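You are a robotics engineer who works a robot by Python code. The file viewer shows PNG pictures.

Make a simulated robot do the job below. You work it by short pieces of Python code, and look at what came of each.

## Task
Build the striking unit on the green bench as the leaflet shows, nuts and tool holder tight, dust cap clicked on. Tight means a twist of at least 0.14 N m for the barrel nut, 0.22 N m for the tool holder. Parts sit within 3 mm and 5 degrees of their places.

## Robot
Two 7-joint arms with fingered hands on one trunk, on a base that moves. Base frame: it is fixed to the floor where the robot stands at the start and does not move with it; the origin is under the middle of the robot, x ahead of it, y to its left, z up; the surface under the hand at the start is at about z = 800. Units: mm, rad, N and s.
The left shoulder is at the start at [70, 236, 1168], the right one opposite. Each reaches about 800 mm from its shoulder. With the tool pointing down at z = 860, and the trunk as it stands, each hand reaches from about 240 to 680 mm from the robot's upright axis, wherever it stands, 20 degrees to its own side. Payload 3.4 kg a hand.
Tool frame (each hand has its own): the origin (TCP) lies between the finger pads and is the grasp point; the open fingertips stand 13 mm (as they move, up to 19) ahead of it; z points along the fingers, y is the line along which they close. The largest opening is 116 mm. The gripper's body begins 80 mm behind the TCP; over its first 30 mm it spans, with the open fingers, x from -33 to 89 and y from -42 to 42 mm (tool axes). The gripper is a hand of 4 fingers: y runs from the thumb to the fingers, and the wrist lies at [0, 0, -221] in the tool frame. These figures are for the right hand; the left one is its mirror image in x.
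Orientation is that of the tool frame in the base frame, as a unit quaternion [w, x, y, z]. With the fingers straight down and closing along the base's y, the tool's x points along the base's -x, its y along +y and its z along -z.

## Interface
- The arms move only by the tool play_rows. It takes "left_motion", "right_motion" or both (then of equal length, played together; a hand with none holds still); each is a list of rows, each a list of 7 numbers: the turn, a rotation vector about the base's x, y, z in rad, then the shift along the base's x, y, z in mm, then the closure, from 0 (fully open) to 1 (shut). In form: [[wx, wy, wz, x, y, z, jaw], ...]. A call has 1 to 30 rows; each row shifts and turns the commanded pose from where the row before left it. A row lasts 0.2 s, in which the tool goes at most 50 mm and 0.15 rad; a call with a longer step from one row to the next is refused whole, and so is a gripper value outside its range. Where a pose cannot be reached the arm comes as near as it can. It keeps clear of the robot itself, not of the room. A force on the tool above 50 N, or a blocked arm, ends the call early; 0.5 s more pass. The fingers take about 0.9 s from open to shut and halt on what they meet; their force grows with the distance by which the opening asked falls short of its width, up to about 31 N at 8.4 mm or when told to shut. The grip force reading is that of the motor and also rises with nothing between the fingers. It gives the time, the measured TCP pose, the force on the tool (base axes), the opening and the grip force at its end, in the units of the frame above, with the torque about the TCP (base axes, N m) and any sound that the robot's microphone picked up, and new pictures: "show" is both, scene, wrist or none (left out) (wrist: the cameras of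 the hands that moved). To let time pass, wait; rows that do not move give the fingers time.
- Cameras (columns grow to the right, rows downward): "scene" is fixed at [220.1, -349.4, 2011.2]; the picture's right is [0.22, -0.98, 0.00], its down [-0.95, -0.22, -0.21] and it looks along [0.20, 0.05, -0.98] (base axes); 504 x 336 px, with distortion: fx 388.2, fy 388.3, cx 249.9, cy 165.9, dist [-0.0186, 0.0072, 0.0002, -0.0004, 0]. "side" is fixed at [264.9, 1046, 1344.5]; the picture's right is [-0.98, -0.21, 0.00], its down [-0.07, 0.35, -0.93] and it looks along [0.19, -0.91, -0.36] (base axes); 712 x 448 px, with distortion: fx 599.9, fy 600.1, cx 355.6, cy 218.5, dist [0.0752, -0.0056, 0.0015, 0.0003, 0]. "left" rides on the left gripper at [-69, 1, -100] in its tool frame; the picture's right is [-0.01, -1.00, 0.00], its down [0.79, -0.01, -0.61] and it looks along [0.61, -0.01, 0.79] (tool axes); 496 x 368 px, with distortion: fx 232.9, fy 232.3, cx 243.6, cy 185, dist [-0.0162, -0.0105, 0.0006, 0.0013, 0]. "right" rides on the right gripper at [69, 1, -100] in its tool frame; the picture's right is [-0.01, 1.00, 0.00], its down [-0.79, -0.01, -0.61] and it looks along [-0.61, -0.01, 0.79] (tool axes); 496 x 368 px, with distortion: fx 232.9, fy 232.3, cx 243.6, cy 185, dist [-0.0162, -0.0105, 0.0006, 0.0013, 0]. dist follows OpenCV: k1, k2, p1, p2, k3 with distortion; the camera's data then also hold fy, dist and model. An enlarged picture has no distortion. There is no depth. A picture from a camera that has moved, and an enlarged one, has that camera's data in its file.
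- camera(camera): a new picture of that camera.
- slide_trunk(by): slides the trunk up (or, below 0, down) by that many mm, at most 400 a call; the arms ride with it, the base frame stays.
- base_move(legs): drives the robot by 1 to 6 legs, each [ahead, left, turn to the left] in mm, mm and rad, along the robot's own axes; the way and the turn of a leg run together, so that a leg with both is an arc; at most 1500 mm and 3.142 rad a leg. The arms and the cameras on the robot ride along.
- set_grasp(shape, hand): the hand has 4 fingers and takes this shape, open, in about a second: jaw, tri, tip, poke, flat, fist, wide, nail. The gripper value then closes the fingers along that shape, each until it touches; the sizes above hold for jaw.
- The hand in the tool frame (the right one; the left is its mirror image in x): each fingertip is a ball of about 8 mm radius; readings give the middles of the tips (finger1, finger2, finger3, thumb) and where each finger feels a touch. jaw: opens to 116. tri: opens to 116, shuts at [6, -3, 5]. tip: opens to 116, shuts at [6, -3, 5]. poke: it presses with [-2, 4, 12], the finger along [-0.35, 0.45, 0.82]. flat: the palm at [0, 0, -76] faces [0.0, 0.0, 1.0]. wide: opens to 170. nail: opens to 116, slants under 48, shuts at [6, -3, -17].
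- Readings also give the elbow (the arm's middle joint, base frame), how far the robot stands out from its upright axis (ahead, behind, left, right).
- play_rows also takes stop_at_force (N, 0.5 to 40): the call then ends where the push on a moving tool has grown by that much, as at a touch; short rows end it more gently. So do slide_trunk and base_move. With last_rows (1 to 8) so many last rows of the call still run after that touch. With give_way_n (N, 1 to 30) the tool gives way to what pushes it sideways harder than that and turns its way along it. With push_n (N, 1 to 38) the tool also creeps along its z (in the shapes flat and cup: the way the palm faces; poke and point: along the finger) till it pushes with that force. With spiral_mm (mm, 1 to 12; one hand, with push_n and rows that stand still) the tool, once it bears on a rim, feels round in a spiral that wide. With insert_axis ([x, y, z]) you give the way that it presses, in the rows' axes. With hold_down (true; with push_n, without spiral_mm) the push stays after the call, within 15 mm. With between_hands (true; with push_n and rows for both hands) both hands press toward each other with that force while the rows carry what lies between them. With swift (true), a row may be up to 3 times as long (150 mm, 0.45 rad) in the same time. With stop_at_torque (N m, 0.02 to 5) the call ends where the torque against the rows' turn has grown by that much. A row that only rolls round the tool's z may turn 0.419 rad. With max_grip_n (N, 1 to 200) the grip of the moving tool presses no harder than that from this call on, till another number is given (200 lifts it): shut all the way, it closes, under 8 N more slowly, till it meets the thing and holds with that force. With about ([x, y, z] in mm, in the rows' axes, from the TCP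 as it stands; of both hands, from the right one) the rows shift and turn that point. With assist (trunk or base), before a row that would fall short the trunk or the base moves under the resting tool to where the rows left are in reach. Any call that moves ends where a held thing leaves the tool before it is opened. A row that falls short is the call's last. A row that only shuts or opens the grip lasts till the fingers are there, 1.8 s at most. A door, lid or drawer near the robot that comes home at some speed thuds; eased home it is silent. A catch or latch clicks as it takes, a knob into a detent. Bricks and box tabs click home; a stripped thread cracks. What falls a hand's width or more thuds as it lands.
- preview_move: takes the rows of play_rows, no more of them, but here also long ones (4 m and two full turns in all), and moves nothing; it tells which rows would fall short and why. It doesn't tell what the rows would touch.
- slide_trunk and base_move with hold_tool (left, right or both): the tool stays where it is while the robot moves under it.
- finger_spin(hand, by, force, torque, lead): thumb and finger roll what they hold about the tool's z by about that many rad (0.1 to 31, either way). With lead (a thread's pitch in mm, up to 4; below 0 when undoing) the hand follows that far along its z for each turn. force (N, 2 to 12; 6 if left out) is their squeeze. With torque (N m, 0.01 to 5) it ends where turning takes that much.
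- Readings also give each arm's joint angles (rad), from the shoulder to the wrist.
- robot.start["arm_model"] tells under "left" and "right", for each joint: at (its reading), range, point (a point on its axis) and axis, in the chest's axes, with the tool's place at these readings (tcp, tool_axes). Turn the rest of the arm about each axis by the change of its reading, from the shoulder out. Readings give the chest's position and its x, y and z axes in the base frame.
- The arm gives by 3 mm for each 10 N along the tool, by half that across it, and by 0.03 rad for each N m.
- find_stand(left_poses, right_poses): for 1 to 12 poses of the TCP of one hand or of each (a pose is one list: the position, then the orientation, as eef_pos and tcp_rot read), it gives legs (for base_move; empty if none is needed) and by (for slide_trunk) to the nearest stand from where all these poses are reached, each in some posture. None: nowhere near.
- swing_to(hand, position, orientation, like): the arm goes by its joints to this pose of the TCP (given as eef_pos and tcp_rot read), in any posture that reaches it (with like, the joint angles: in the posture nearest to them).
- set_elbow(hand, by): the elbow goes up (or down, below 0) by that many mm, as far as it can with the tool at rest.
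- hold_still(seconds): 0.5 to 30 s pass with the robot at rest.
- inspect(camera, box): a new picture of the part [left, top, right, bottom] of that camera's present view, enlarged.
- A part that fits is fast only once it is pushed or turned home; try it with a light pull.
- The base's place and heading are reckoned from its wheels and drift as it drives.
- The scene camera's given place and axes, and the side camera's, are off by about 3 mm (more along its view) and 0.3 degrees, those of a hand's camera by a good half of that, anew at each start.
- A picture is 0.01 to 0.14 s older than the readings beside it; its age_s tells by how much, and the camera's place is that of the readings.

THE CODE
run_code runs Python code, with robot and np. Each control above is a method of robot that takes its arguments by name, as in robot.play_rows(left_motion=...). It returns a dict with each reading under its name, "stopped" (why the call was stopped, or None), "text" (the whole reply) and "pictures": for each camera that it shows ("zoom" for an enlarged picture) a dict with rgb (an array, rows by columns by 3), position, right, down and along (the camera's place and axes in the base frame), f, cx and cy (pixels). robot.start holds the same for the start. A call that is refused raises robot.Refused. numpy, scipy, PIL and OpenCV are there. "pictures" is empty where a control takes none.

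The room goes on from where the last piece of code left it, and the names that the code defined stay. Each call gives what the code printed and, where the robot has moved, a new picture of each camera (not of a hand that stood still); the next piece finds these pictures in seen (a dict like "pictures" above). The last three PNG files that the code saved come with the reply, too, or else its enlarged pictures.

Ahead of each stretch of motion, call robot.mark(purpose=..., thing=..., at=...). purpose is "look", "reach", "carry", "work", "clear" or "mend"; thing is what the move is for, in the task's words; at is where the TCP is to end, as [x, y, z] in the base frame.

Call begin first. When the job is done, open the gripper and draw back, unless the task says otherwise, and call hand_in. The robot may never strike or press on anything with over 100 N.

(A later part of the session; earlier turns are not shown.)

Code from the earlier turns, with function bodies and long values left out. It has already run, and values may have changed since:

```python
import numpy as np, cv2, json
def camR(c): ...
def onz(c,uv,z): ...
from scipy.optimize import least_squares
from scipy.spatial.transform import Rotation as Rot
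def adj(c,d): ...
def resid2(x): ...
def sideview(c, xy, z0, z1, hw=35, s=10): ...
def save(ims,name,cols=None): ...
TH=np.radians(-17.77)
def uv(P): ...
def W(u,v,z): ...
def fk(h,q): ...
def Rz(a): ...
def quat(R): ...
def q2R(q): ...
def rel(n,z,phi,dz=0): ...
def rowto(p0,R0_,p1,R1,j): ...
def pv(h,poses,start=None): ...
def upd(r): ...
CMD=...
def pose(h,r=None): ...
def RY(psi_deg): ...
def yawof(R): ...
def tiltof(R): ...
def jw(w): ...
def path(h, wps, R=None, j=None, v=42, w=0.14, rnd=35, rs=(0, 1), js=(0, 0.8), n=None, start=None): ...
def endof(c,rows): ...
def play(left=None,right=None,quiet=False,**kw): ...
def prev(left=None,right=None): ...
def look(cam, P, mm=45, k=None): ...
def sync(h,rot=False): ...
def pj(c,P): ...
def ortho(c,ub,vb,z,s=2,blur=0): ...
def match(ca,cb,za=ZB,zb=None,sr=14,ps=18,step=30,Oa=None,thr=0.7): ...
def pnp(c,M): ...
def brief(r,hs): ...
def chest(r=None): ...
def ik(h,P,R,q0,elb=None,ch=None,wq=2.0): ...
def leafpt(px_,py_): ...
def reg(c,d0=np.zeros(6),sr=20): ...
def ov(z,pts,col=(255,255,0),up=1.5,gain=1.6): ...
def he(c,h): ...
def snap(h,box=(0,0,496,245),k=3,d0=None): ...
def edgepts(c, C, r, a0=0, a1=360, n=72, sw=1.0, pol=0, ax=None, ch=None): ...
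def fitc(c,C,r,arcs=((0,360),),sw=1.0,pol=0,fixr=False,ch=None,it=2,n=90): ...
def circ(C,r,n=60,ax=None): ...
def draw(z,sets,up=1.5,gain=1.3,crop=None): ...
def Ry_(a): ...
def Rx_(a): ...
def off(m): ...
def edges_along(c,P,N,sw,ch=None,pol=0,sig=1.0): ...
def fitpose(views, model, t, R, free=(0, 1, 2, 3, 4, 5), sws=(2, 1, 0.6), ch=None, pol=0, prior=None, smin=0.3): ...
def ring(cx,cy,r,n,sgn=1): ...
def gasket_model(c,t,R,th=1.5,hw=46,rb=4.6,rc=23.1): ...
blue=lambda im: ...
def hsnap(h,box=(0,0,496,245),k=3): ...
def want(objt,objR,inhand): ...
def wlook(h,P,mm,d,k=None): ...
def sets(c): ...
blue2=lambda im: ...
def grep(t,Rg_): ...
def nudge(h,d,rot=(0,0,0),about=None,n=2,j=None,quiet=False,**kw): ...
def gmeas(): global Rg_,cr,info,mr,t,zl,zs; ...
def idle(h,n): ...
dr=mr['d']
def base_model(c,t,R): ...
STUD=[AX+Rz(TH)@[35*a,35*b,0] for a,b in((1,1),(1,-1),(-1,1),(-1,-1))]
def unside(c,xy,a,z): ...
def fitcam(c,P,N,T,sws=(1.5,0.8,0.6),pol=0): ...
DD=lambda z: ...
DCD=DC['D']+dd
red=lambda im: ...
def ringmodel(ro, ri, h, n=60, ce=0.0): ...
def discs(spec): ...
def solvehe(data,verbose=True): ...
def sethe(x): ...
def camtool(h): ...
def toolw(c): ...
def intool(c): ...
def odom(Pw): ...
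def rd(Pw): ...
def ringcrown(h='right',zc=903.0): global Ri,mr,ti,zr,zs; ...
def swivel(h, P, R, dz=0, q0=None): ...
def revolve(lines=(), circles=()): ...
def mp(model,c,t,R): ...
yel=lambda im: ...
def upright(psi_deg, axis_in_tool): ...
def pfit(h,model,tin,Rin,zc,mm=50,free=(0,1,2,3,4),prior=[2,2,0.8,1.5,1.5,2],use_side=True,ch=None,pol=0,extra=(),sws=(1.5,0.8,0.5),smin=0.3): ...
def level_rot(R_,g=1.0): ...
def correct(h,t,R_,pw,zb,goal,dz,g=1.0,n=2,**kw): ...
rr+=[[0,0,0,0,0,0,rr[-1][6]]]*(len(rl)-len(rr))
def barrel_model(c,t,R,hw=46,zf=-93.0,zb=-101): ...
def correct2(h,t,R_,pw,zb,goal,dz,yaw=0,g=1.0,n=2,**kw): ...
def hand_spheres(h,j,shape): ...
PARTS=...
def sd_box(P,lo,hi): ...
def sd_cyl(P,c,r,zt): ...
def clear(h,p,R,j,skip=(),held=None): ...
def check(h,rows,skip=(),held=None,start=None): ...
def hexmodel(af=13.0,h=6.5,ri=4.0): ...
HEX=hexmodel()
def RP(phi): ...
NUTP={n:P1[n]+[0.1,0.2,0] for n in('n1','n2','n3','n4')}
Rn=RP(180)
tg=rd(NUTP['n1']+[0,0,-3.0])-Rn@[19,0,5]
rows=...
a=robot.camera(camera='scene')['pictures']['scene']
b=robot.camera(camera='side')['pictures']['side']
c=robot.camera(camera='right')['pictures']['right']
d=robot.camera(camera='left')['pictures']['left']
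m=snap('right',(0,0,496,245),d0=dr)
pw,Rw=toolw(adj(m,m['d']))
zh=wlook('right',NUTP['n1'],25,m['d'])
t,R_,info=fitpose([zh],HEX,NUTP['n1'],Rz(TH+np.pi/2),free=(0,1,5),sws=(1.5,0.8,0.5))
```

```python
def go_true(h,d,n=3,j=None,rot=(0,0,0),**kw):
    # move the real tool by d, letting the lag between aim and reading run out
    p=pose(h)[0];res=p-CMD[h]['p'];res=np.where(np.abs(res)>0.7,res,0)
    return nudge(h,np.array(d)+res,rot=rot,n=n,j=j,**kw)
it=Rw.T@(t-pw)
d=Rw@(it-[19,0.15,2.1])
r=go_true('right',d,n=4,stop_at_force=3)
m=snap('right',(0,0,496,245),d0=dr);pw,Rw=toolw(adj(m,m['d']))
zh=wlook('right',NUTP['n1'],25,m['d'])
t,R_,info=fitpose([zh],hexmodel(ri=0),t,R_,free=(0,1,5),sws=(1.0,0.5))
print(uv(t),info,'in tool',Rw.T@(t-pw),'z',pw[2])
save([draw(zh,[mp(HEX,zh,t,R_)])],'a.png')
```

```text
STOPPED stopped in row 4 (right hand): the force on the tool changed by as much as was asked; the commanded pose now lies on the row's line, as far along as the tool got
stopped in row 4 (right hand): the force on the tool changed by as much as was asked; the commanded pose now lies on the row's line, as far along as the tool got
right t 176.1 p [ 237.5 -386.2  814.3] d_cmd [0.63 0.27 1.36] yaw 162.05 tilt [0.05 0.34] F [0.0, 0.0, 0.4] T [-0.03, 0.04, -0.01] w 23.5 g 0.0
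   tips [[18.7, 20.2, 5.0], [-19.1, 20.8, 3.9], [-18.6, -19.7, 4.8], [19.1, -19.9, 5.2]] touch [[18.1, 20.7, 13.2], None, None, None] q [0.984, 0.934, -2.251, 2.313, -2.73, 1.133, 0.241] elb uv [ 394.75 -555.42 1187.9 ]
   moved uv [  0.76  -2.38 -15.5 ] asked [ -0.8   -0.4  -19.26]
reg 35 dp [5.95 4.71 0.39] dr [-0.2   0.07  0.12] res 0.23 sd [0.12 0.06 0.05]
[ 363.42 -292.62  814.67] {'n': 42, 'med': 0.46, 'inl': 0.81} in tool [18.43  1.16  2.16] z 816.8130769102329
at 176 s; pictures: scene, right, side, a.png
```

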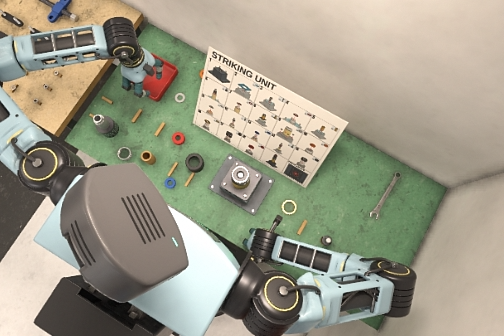

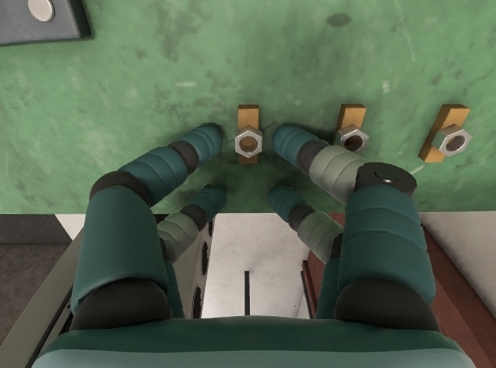

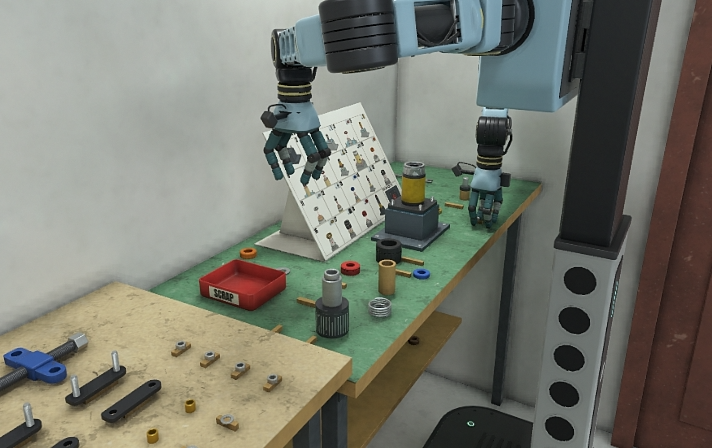

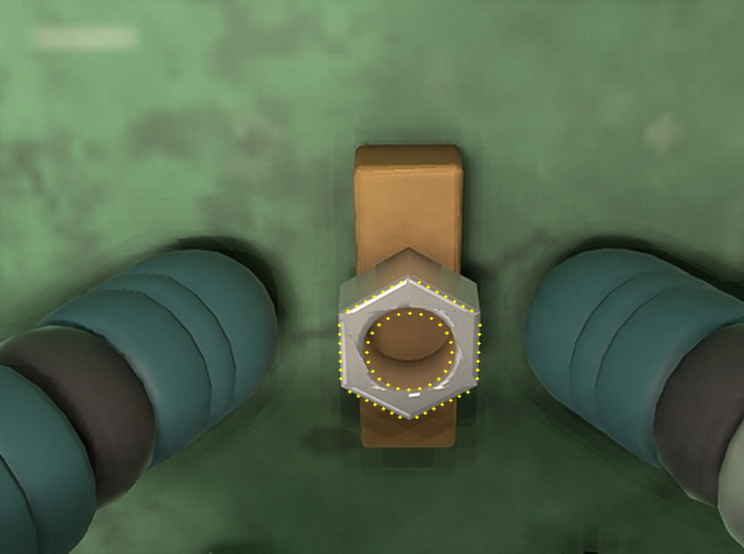

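```python
dv=Rw@[0,0.7,0]
rows=[[0,0,0,float(dv[0]),float(dv[1]),2.2,CMD['right']['j']]]+[[0,0,0,0,0,0,1.0]]*2
r=play(right=rows,max_grip_n=7)
zt=intool(look('right',pose('right')[0]+pose('right')[1]@[19,0,2],25))
save([draw(zt,[[[19,0,1.8]]])],'a.png')
```

```text
left_mean force: [-0.2, -0.08, 0.25]
right_mean force: [0.08, -0.02, 0.25]
right t 177.8 p [ 236.9 -385.9  816.6] d_cmd [0.24 1.24 1.46] yaw 162.05 tilt [0.17 0.32] F [0.4, 0.4, 0.1] T [0.02, 0.0, -0.02] w 6.9 g 7.3
   tips [[19.5, 13.0, 4.1], [-19.3, 7.5, 3.5], [-19.3, -4.3, 3.7], [18.3, -12.3, 3.6]] touch [[18.2, 6.8, 3.7], None, None, [19.7, -6.1, 3.4]] q [0.988, 0.939, -2.251, 2.32, -2.726, 1.134, 0.239] elb uv [ 391.49 -558.36 1188.3 ]
at 178 s; pictures: scene, right, side, a.png
```

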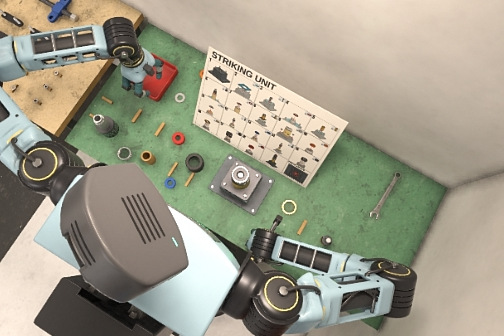

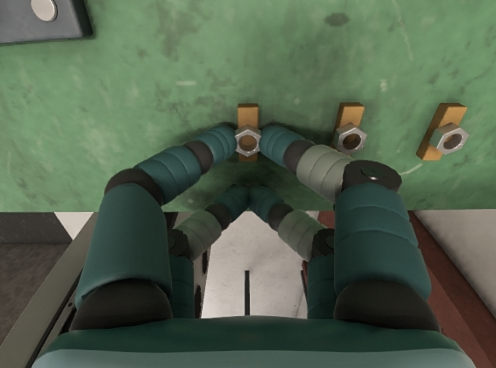

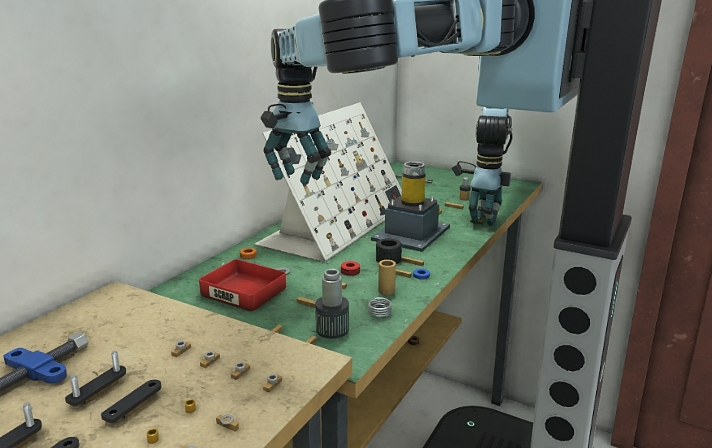

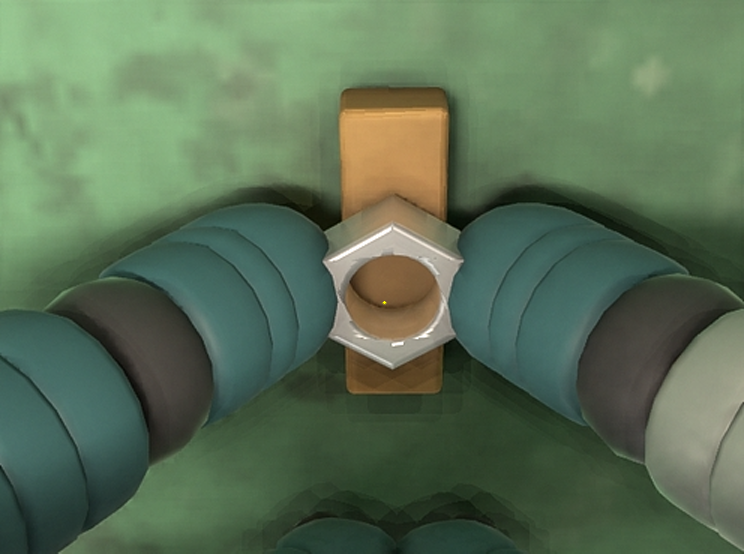

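```python
del PARTS['n1']
PIN=np.array([19,0.35,3.8])
def at_stud(k,phi,ztip):
    R=RP(phi);P=STUD[k].copy();P[2]=ztip
    return rd(P-R@PIN),R
for k,c0 in((2,135),):
    for zt_ in(897,891):
        for w_ in(13,22):
            print(k,zt_,w_,[(dphi,round(clear('right',*at_stud(k,c0+dphi,zt_),jw(w_))['tower'],1)) for dphi in(-60,-45,-35,-30,0,30,35,45,60)])
p1,R1=at_stud(2,167,892.4+5.4+7)
p0=CMD['right']['p']
rows=[[0,0,0,0,0,3,1.0],[0,0,0,0,0,8,1.0]]
st=endof(CMD['right'],rows)
for zmid in(880,890,900):
    wps=[p0+[0,0,30],W(375,-215,zmid),np.r_[(p1+W(-22,-8,0))[:2],p1[2]+6],p1]
    rr=rows+path('right',wps,R=R1,start=st,v=36)
    check('right',rr,skip=('bench',),held=np.array([[19,0,5,8]]))
prev(right=rr)
print(uv(p1))
```

```text
2 897 13 [(-60, -13.2), (-45, -3.0), (-35, 3.1), (-30, 6.2), (0, 15.4), (30, 6.0), (35, 3.0), (45, -3.0), (60, -13.2)]
2 897 22 [(-60, -13.2), (-45, -2.9), (-35, 3.3), (-30, 6.3), (0, 15.4), (30, 6.1), (35, 3.1), (45, -3.0), (60, -13.3)]
2 891 13 [(-60, -13.2), (-45, -3.0), (-35, 3.1), (-30, 6.1), (0, 12.5), (30, 6.0), (35, 3.0), (45, -3.0), (60, -13.2)]
2 891 22 [(-60, -13.2), (-45, -3.0), (-35, 3.2), (-30, 6.3), (0, 12.5), (30, 6.1), (35, 3.1), (45, -3.0), (60, -13.3)]
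Traceback (most recent call last):
  File "code101", line 17, in <module>
    check('right',rr,skip=('bench',),held=np.array([[19,0,5,8]]))
    ~~~~~^^^^^^^^^^^^^^^^^^^^^^^^^^^^^^^^^^^^^^^^^^^^^^^^^^^^^^^^
  File "code93", line 40, in check
    for k,v in clear(h,e['p'],e['R'],e['j'],skip,held).items():
               ~~~~~^^^^^^^^^^^^^^^^^^^^^^^^^^^^^^^^^^
  File "code93", line 24, in clear
    if held is not None: S=np.vstack([S,held])
                           ~~~~~~~~~^^^^^^^^^^
ValueError: all the input array dimensions except for the concatenation axis must match exactly, but along dimension 1, the array at index 0 has size 5 and the array at index 1 has size 4
at 178 s; pictures: none, as the robot has not moved
```

```python
HN=np.array([[19,0,5,8,0]])
for zmid in(880,890,900):
    wps=[p0+[0,0,30],W(375,-215,zmid),np.r_[(p1+W(-22,-8,0))[:2],p1[2]+6],p1]
    rr=rows+path('right',wps,R=R1,start=st,v=36)
    check('right',rr,skip=('bench',),held=HN)
prev(right=rr)
print(uv(p1),uv(p0))
```

```text
right 10 rows; nearest [('studs', (3.1, 10)), ('tower', (5.1, 10)), ('base', (11.7, 8)), ('n2', (15.3, 1))] wrist dist 261 344
right 10 rows; nearest [('studs', (3.1, 10)), ('tower', (5.1, 10)), ('base', (12.8, 10)), ('n2', (15.3, 1))] wrist dist 257 344
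right 10 rows; nearest [('studs', (3.1, 10)), ('tower', (5.1, 10)), ('base', (12.8, 10)), ('n2', (15.3, 1))] wrist dist 254 344
preview: ['every row is in reach']
[ 419.79 -106.44  906.21] [ 343.52 -296.44  815.14]
at 178 s; pictures: scene, side
```

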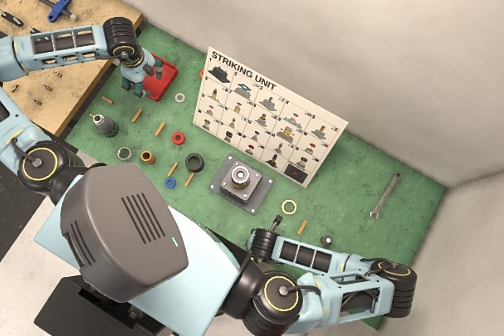

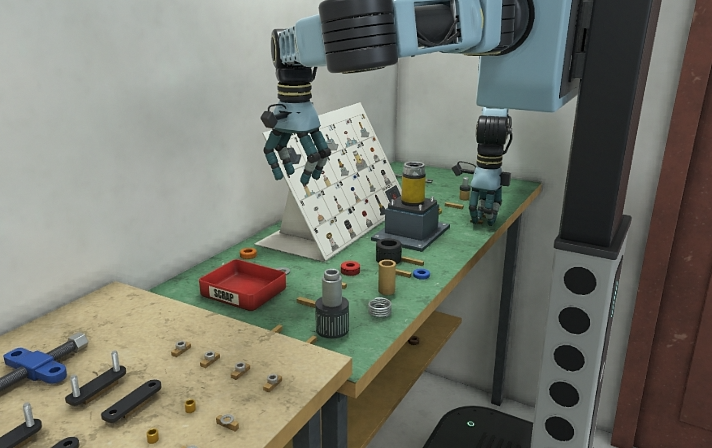

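```python
p1,R1=at_stud(2,166,892.4+5.4+8);p1=p1+W(-1.5,1.5,0)
wps=[p0+[0,0,30],W(368,-215,892),np.r_[(p1+W(-25,-4,0))[:2],p1[2]+5],p1]
rr=rows+path('right',wps,R=R1,start=st,v=30)
for i in range(len(rr)):
    e=endof(CMD['right'],rr[:i+1]);c=clear('right',e['p'],e['R'],1.0,('bench',),HN);print(i,uv(e['p']),sorted([(round(v),k) for k,v in c.items()])[:2])
ok=check('right',rr,skip=('bench',),held=HN)
if ok[0]>3 and ok[1]>248:
    robot.mark(purpose='carry',thing='first barrel nut to the near-left stud',at=[float(a) for a in p1])
    r=play(right=rr)
    S2=STUD[2]+[0,0,897]
    zh=look('right',rd(S2),25);zs=wlook('side',S2,25,DCD);zl=look('left',rd(S2),25)
    save([zh['rgb'],zs['rgb'],zl['rgb']],'a.png')
```

```text
0 [ 343.52 -296.44  818.14] [(16, 'n2'), (52, 'n3')]
1 [ 343.52 -296.44  826.14] [(22, 'n2'), (57, 'n3')]
2 [ 344.09 -294.56  837.65] [(31, 'n2'), (66, 'base')]
3 [ 349.66 -276.01  856.46] [(56, 'base'), (57, 'n2')]
4 [ 356.49 -253.28  869.98] [(42, 'base'), (55, 'studs')]
5 [ 363.36 -230.04  882.58] [(34, 'base'), (44, 'studs')]
6 [ 370.04 -205.43  892.31] [(26, 'base'), (35, 'studs')]
7 [ 376.43 -179.67  898.71] [(22, 'base'), (26, 'tower')]
8 [ 382.66 -153.54  903.68] [(19, 'base'), (26, 'tower')]
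9 [ 390.   -127.67  908.31] [(18, 'base'), (21, 'studs')]
10 [ 407.11 -107.34  909.24] [(8, 'studs'), (16, 'base')]
11 [ 418.38 -104.62  907.21] [(4, 'studs'), (7, 'tower')]
right 12 rows; nearest [('studs', (4.1, 12)), ('tower', (7.3, 12)), ('base', (13.8, 12)), ('n2', (15.3, 1))] wrist dist 256 344
right t 180.8 p [ 368.1 -228.7  908.3] d_cmd [ 1.61 -1.39  1.09] yaw 148.42 tilt [0.28 0.16] F [0.6, 0.0, 0.1] T [0.01, 0.01, -0.02] w 7.3 g 7.3
   tips [[19.2, 11.9, 4.4], [-19.3, 7.5, 3.5], [-19.3, -4.3, 3.7], [18.3, -12.3, 3.6]] touch [[18.5, 6.0, 4.2], None, None, [19.4, -6.2, 4.1]] q [1.03, 0.297, -1.77, 2.086, -2.203, 1.534, 0.529] elb uv [ 475.99 -402.95 1157.1 ]
at 181 s; pictures: scene, right, side
```

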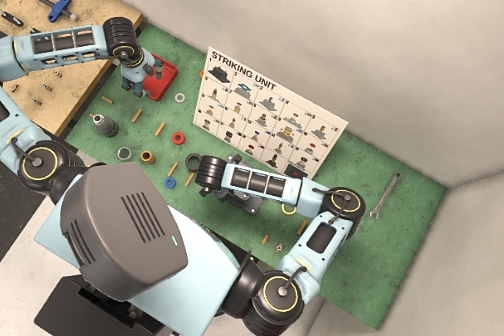

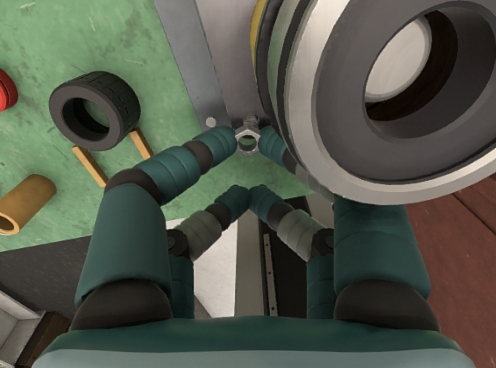

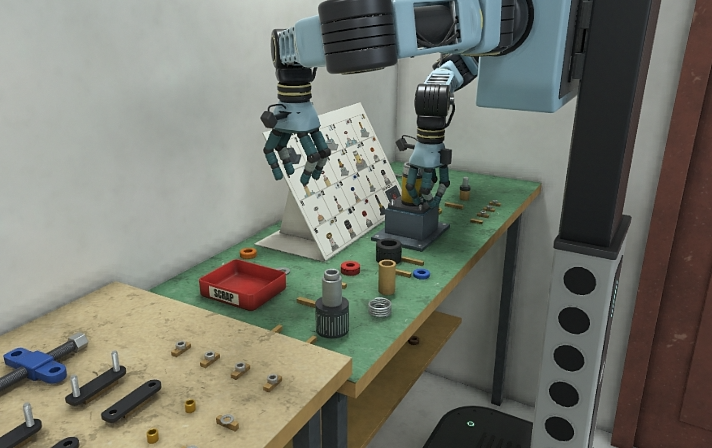

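```python
zh=look('right',rd(S2),14);zs=wlook('side',S2,25,DCD);zl=look('left',rd(S2),25)
save([cv2.resize(zh['rgb'],None,fx=1.5,fy=1.5,interpolation=cv2.INTER_CUBIC),zs['rgb'],zl['rgb']],'a.png',2)
```

```text
at 181 s; pictures: a.png
```

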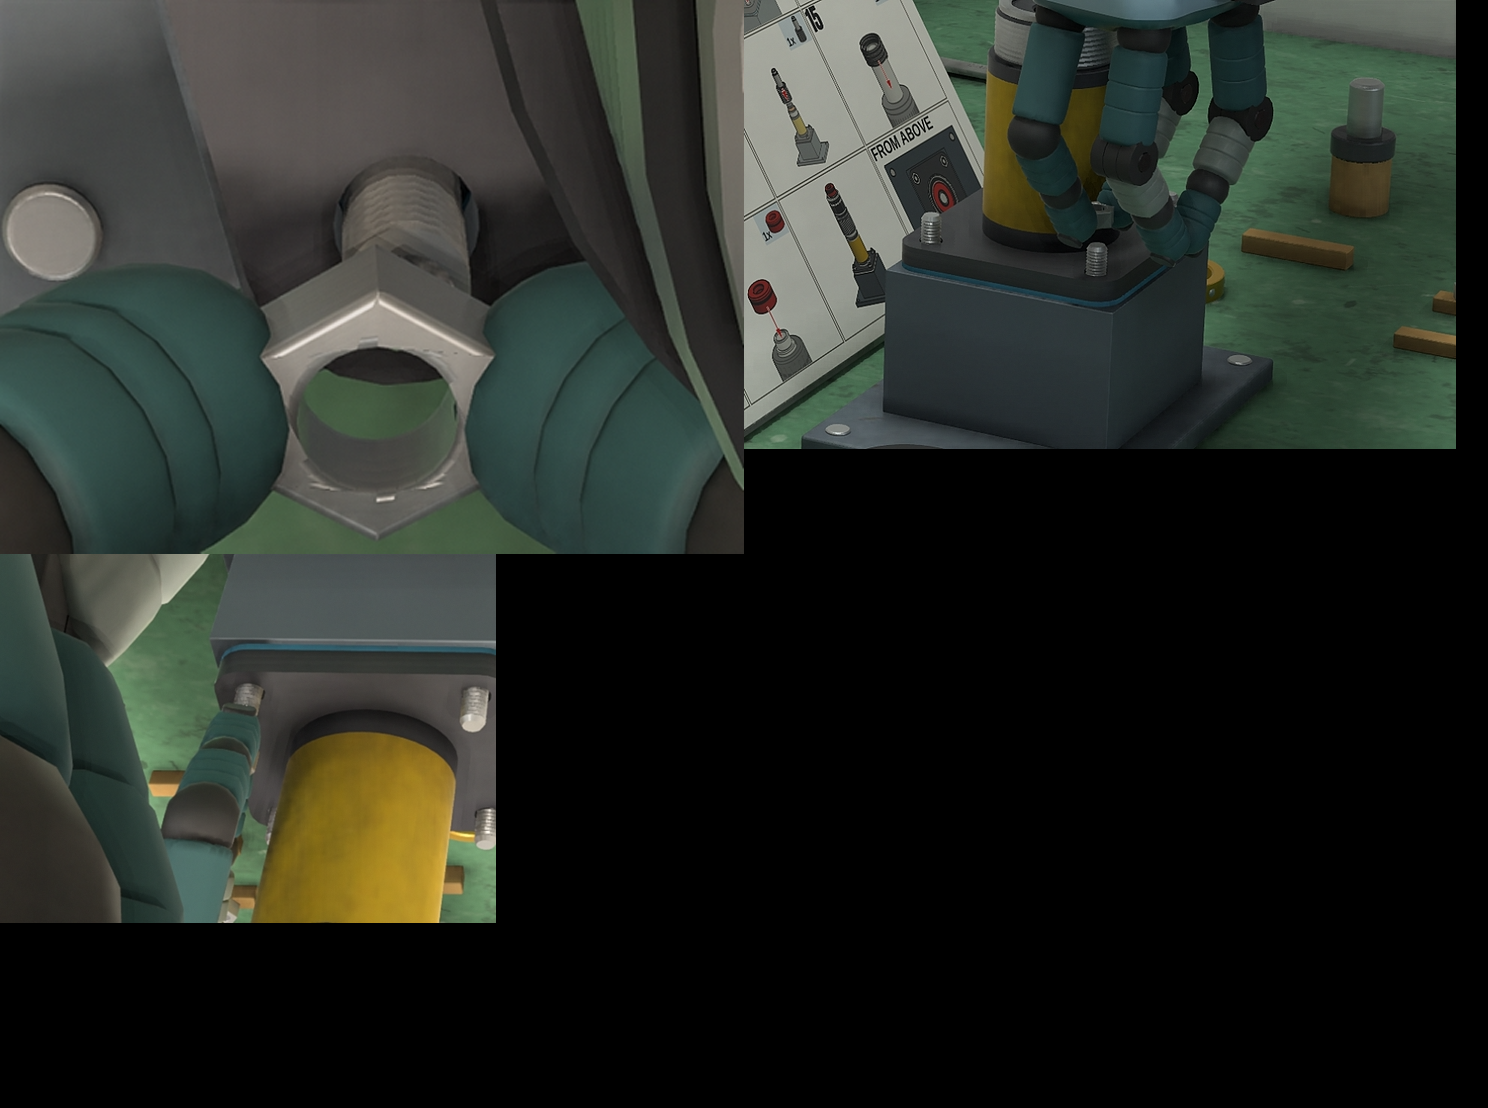

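```python
zt=intool(zh)
rc=13/np.sqrt(3)
obj=np.array([[rc,0,0],[rc/2,-6.5,0],[rc/2,6.5,0],[-rc,0,0],[rc,0,6.5]])
pix=(np.array([[379,292],[262,357],[495,357],[379,539],[378,245]])+0.5)/1.5-0.5
def f(x):
    R=Rot.from_rotvec(x[3:]).as_matrix();return (pj(zt,obj@R.T+x[:3])[0]-pix).ravel()
s=least_squares(f,[19,0,3,0,0,0]);print(s.x[:3],np.degrees(s.x[3:]),np.round(s.fun,1))
# stud foot
zw=dict(zh);zw['position']=np.array(zh['position'])+odom(S2)
p,R=pose('right');pw=p+odom(p)
for zf in(881.5,882.5,883.5):
    a=onz(zw,(np.array([[334,222],[478,218],[406,156]])+0.5)/1.5-0.5,zf);c=(a[0]+a[1])/2
    print(zf,np.linalg.norm(a[0]-a[1]),[R.T@(q-pw) for q in a])
nb=pw+R@(s.x[:3]+Rot.from_rotvec(s.x[3:]).as_matrix()@[0,0,6.5])
print('nut bottom',uv(nb-STUD[2]),'stud in tool',R.T@(STUD[2]+[0,0,892.4]-pw))
save([draw(zw,[ring(*STUD[2][:2],4,30,1)[0]+[0,0,882.5],ring(*STUD[2][:2],4,30,1)[0]+[0,0,892.4]]),sideview(zs,STUD[2][:2],875,915,hw=20,s=14)],'a.png')
```

```text
[17.53  0.78  5.84] [-0.8  -1.33  0.14] [-0.2 -0.  -1.1  0.3  1.4 -0.4 -0.4 -1.   0.3  1.1]
881.5 9.348054147128636 [array([15.9 , -1.09, 29.24]), array([16.09,  8.26, 29.19]), array([20.22,  3.55, 29.22])]
882.5 9.275681430212732 [array([16.3 , -1.08, 28.24]), array([16.48,  8.19, 28.19]), array([20.58,  3.52, 28.23])]
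883.5 9.203308713296831 [array([16.7 , -1.07, 27.24]), array([16.88,  8.13, 27.19]), array([20.95,  3.5 , 27.23])]
nut bottom [ -1.16   0.66 898.4 ] stud in tool [18.65  1.27 18.33]
at 181 s; pictures: a.png
```

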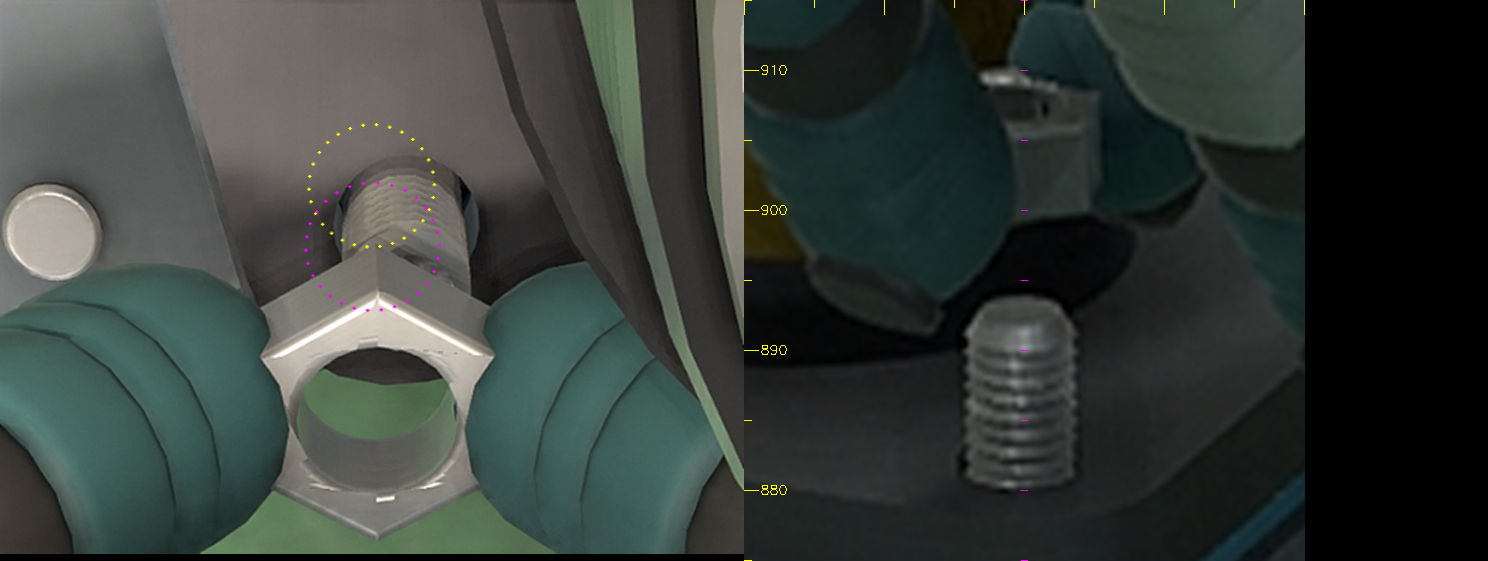

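```python
print(camtool('right'))
print(R.T@(np.array(zh['position'])-p), R.T@camR(zh).T)
def ontool(zt,px,z): return onz(zt,px,z)
for zf in(26,27,28,29):
    a=onz(zt,(np.array([[343,225],[469,222]])+0.5)/1.5-0.5,zf);b=onz(zt,(np.array([[334,222],[478,218],[406,156]])+0.5)/1.5-0.5,zf)
    print(zf,a.mean(0),np.linalg.norm(a[0]-a[1]),b[:2].mean(0),b[2],np.linalg.norm(b[0]-b[1]))
for zn in(2,3,4,5):
    a=onz(zt,pix[:4],zn);print(zn,(a[0]+a[3])/2,(a[1]+a[2])/2,np.linalg.norm(a[0]-a[3]),np.linalg.norm(a[1]-a[2]))
```

```text
(array([ 71.1 ,  -0.87, -98.5 ]), array([[-0.01, -0.79, -0.61],
       [ 1.  , -0.01, -0.01],
       [-0.  , -0.61,  0.79]]))
[ 67.45   0.13 -99.82] [[-0.01 -0.8  -0.61]
 [ 1.   -0.01 -0.01]
 [ 0.   -0.61  0.8 ]]
26 [20.77  2.84 26.  ] 7.9141214831828215 [21.    2.84 26.  ] [25.09  2.82 26.  ] 9.035271127748146
27 [20.37  2.87 27.  ] 7.9776887240116 [20.6   2.87 27.  ] [24.72  2.85 27.  ] 9.10784358660556
28 [19.96  2.9  28.  ] 8.041255964840376 [20.2  2.9 28. ] [24.35  2.88 28.  ] 9.180416045462975
29 [19.56  2.93 29.  ] 8.104823205669156 [19.79  2.93 29.  ] [23.98  2.91 29.  ] 9.25298850432039
2 [19.44  0.75  2.  ] [23.15  0.73  2.  ] 14.723860105805553 12.319441070097023
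3 [18.93  0.76  3.  ] [22.68  0.74  3.  ] 14.870366176510093 12.442022573282067
4 [18.41  0.78  4.  ] [22.2   0.76  4.  ] 15.016872247214613 12.564604076467111
5 [17.9   0.79  5.  ] [21.72  0.77  5.  ] 15.163378317919152 12.687185579652157
at 181 s; pictures: none, as the robot has not moved
```

```python
p,R=pose('right')
r=go_true('right',R@[0.7,2.2,0]+[0,0,-6],n=2)
zh=look('right',rd(S2),14);zt=intool(zh);zs=wlook('side',S2,25,DCD)
zf=pose('right')[0][2]+odom(S2)[2]-882.5
NT=np.array([19.1,0.75,2.7])
save([draw(zt,[ring(NT[0],NT[1],4,30,1)[0]+[0,0,zf],ring(NT[0],NT[1],4.55,30,1)[0]+[0,0,zf],obj+NT]),sideview(zs,STUD[2][:2],875,915,hw=20,s=14)],'a.png')
```

```text
right t 181.6 p [ 369.2 -230.5  902.7] d_cmd [1.66 0.44 0.41] yaw 148.31 tilt [0.28 0.16] F [0.2, -0.4, 0.2] T [-0.02, 0.0, 0.01] w 7.3 g 7.4
   tips [[19.2, 11.9, 4.4], [-19.3, 7.5, 3.5], [-19.3, -4.3, 3.7], [18.3, -12.3, 3.6]] touch [[19.5, 6.6, 3.6], None, None, [19.5, -6.4, 4.4]] q [1.025, 0.309, -1.78, 2.08, -2.215, 1.52, 0.52] elb uv [ 479.52 -406.44 1155.3 ]
   moved uv [ 1.6  -1.38 -5.6 ] asked [ 2.12 -3.13 -4.92]
at 182 s; pictures: scene, right, side, a.png
```

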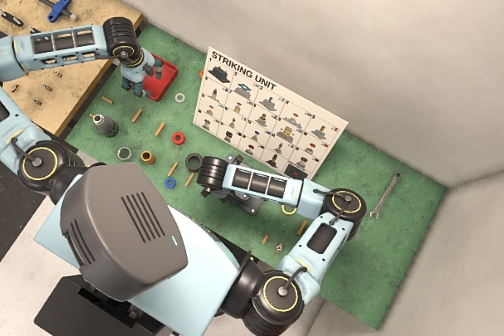

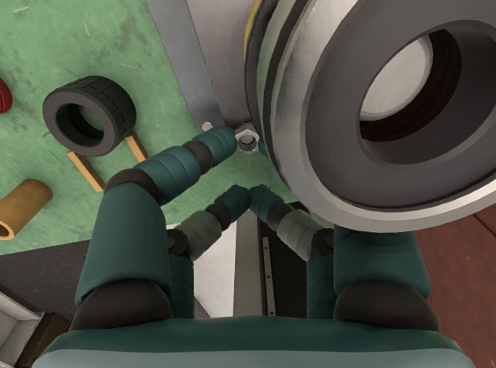

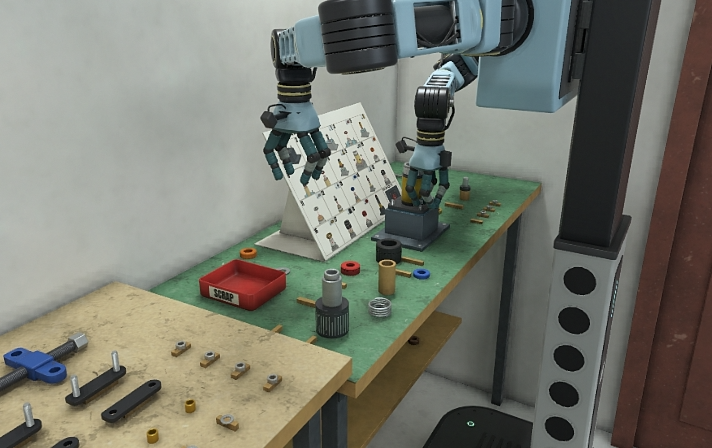

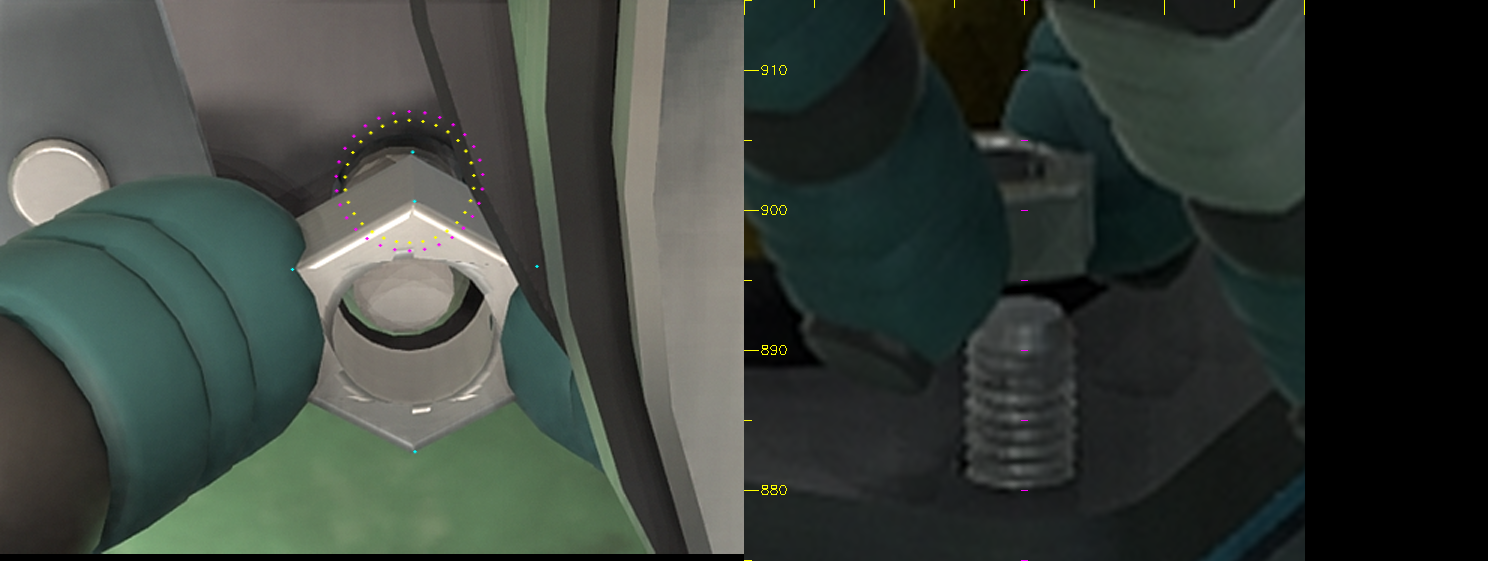

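```python
zs_=zf-9.9
U=lambda L:(np.array(L,float)+0.5)/1.5-0.5
a=onz(zt,U([[403,335],[347,290],[461,290]]),zs_+1.3);print(a, a[0]+[4,0,0])
b=onz(zt,U([[402,132]]),zf);print(b-[4.2,0,0])
c=onz(zt,U([[414,350]]),NT[2]+6.5);print(c+[4.2,0,0],zs_)
```

```text
[[13.06  0.25 13.97]
 [16.07 -3.07 13.97]
 [15.98  3.71 13.97]] [17.06  0.25 13.97]
[18.13  0.33 22.57]
[18.75  0.83  9.2 ] 12.665444458733282
at 182 s; pictures: none, as the robot has not moved
```

```python
p,R=pose('right');d=R@[-1.3,-0.45,0]
rows=[[0,0,0,float(d[0]),float(d[1]),-1.0,1.0]]+[[0,0,0,0,0,-1.2,1.0]]*5
r=play(right=rows,stop_at_force=2.5)
def nutlook(k,name='a.png'):
    S=STUD[k]+[0,0,893]
    zh=look('right',rd(S),14);zs=wlook('side',S,25,DCD)
    save([draw(intool(zh),[obj+NT]),sideview(zs,STUD[k][:2],875,915,hw=20,s=14)],name);return zh,zs
zh,zs=nutlook(2)
```

```text
right t 183.9 p [ 367.6 -229.7  896.1] d_cmd [0.93 0.18 0.81] yaw 148.31 tilt [0.39 0.13] F [0.2, -0.3, 0.2] T [0.0, -0.04, 0.0] w 7.3 g 7.4
   tips [[19.2, 11.9, 4.4], [-19.3, 7.5, 3.5], [-19.3, -4.3, 3.7], [18.3, -12.3, 3.6]] touch [[19.5, 7.4, 4.0], None, None, [18.9, -5.6, 3.7]] q [1.014, 0.305, -1.792, 2.068, -2.232, 1.508, 0.52] elb uv [ 477.33 -404.84 1152.6 ]
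at 184 s; pictures: scene, right, side, a.png
```

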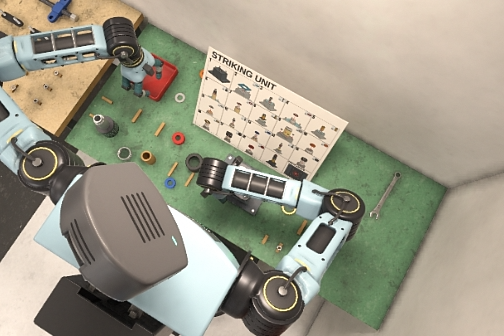

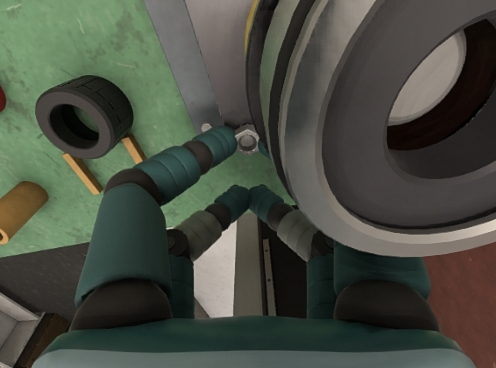

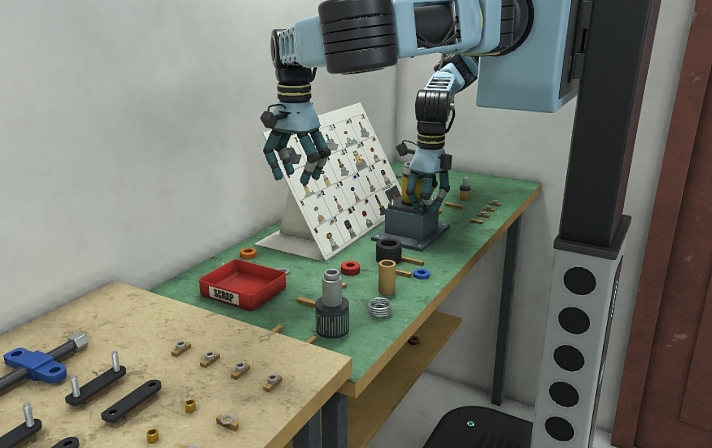

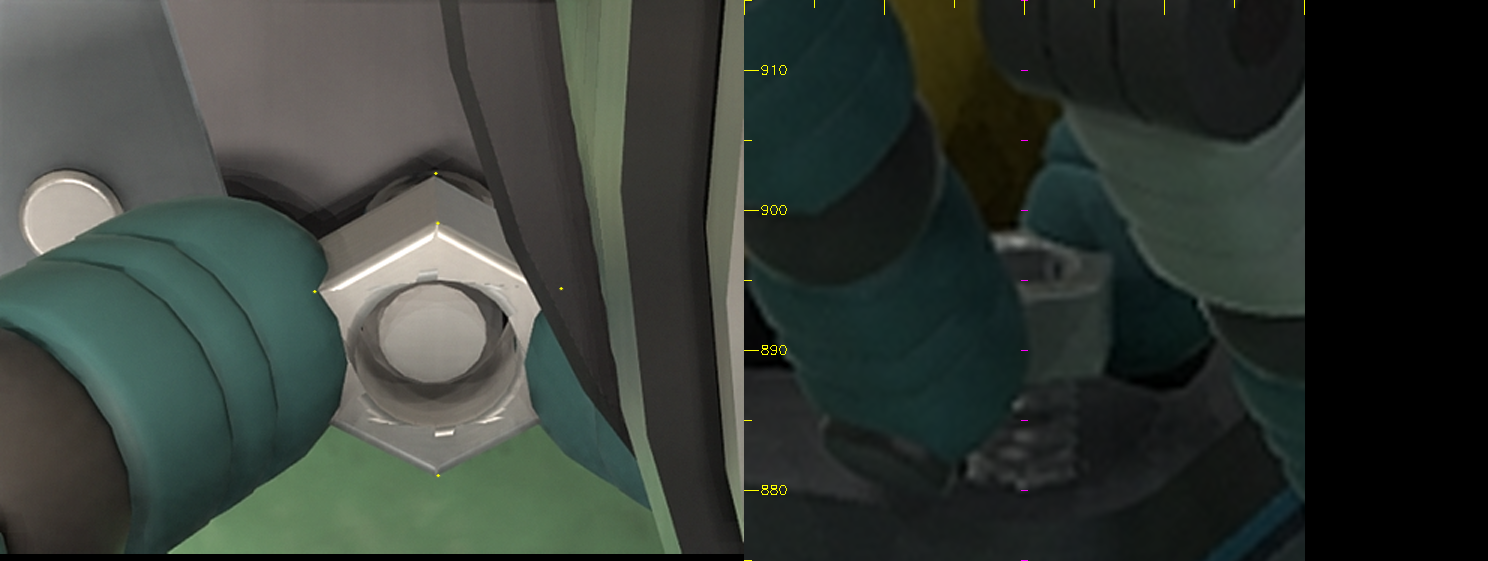

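```python
r=play(right=[[0,0,0,0,0,-0.8,1.0]]*7,stop_at_force=2.0)
zh,zs=nutlook(2)
```

```text
STOPPED stopped in row 7 (right hand): the force on the tool changed by as much as was asked; the commanded pose now lies on the row's line, as far along as the tool got
stopped in row 7 (right hand): the force on the tool changed by as much as was asked; the commanded pose now lies on the row's line, as far along as the tool got
right t 186.1 p [ 366.5 -228.5  892.4] d_cmd [-0.17  1.38  2.71] yaw 148.31 tilt [0.39 0.13] F [-0.2, -0.4, 1.1] T [-0.05, 0.03, -0.04] w 5.7 g 6.8
   tips [[18.9, 8.3, 2.6], [-19.8, 5.9, 4.0], [-18.6, -3.3, 2.6], [19.0, -8.7, 2.8]] touch [[19.1, 6.9, 2.9], None, None, [18.9, -6.4, 2.8]] q [1.011, 0.302, -1.798, 2.058, -2.238, 1.503, 0.52] elb uv [ 478.39 -405.86 1151.7 ]
at 186 s; pictures: scene, right, side, a.png
```

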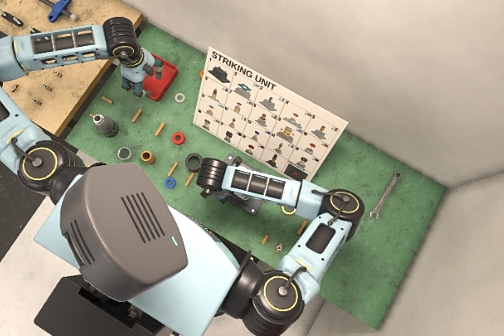

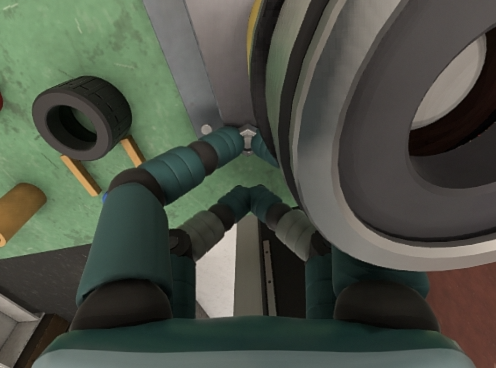

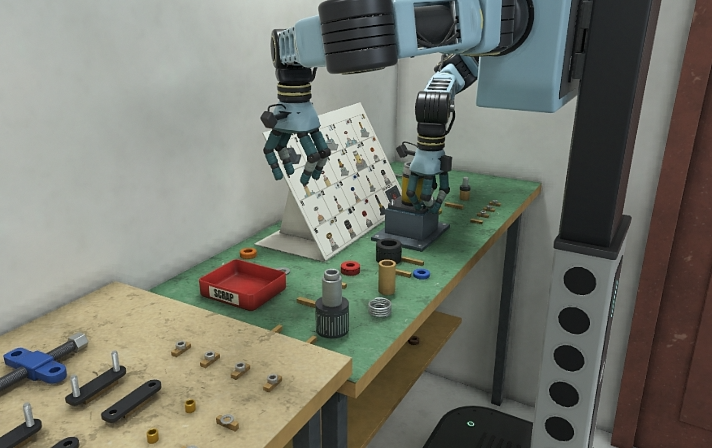

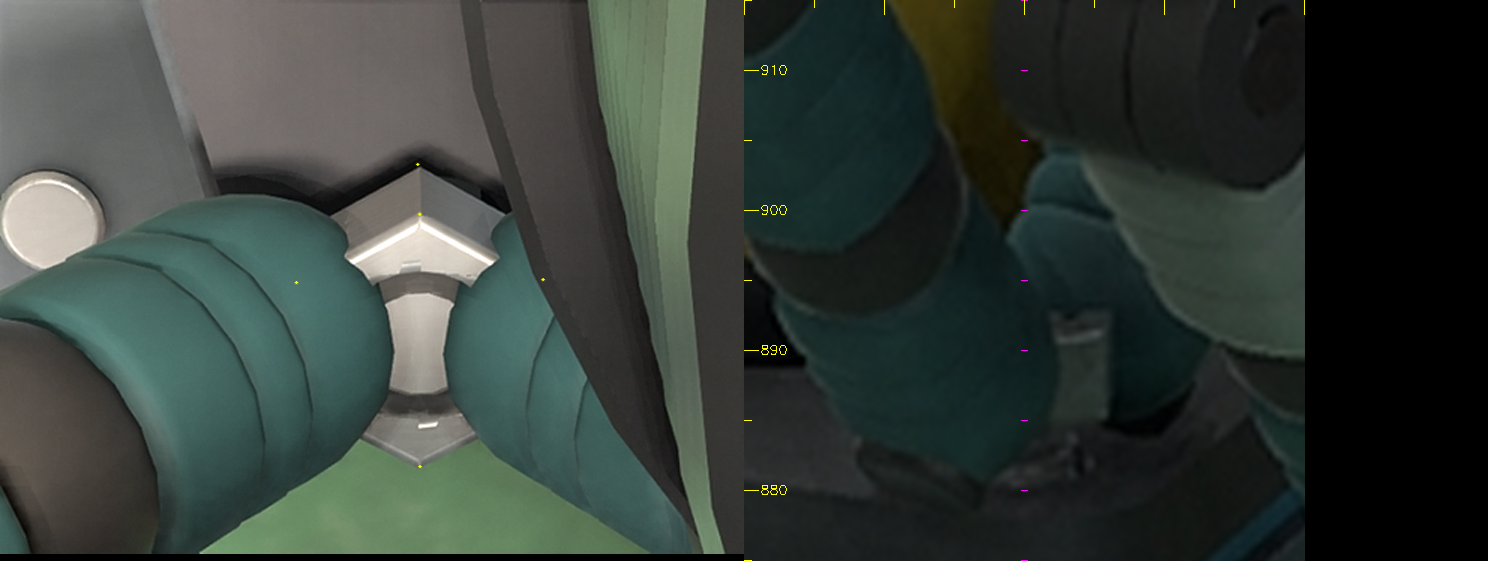

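```python
def arc(h,pin,dphi,dz=0,j=None,n=None,start=None,w=0.145,js=(0,1)):
    c=start or CMD[h];a=c['R']@np.array(pin);ang=np.radians(dphi);n=n or int(np.ceil(abs(ang)/w-1e-9));j0=c['j'];j=j0 if j is None else j;rows=[]
    for i in range(n):
        d=Rz(ang*i/n)@a-Rz(ang*(i+1)/n)@a
        jj=j0+(j-j0)*np.clip(((i+1)/n-js[0])/(js[1]-js[0]),0,1)
        rows.append([0,0,float(ang/n),float(d[0]),float(d[1]),float(dz/n),float(jj)])
    return rows
def phi(h): return (yawof(pose(h)[1])-np.degrees(TH))%360
PIN=np.array([19,0.5,3.8])
robot.mark(purpose='work',thing='screw the first barrel nut down',at=[float(a) for a in at_stud(2,135,891)[0]])
r=play(right=arc('right',PIN,-31,dz=0),stop_at_torque=0.15)
zh,zs=nutlook(2);zl=look('left',rd(S2),20);print(phi('right'))
save([sideview(zs,STUD[2][:2],875,915,hw=20,s=14),cv2.resize(zl['rgb'],None,fx=1.5,fy=1.5,interpolation=cv2.INTER_CUBIC)],'a.png')
```

```text
right t 187.6 p [ 373.8 -222.6  891.9] d_cmd [-0.52  0.58  2.21] yaw 117.23 tilt [0.16 0.04] F [-0.4, -0.5, 0.6] T [-0.01, -0.02, -0.05] w 5.7 g 6.8
   tips [[18.9, 8.3, 2.6], [-18.8, 5.2, 3.0], [-18.8, -4.3, 3.6], [19.0, -8.7, 2.8]] touch [[19.1, 6.9, 2.4], None, None, [18.9, -6.9, 3.3]] q [0.904, 0.291, -1.698, 2.019, -2.288, 1.578, 0.988] elb uv [ 461.97 -401.46 1129.4 ]
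134.99769808484945
at 188 s; pictures: scene, right, side, a.png
```

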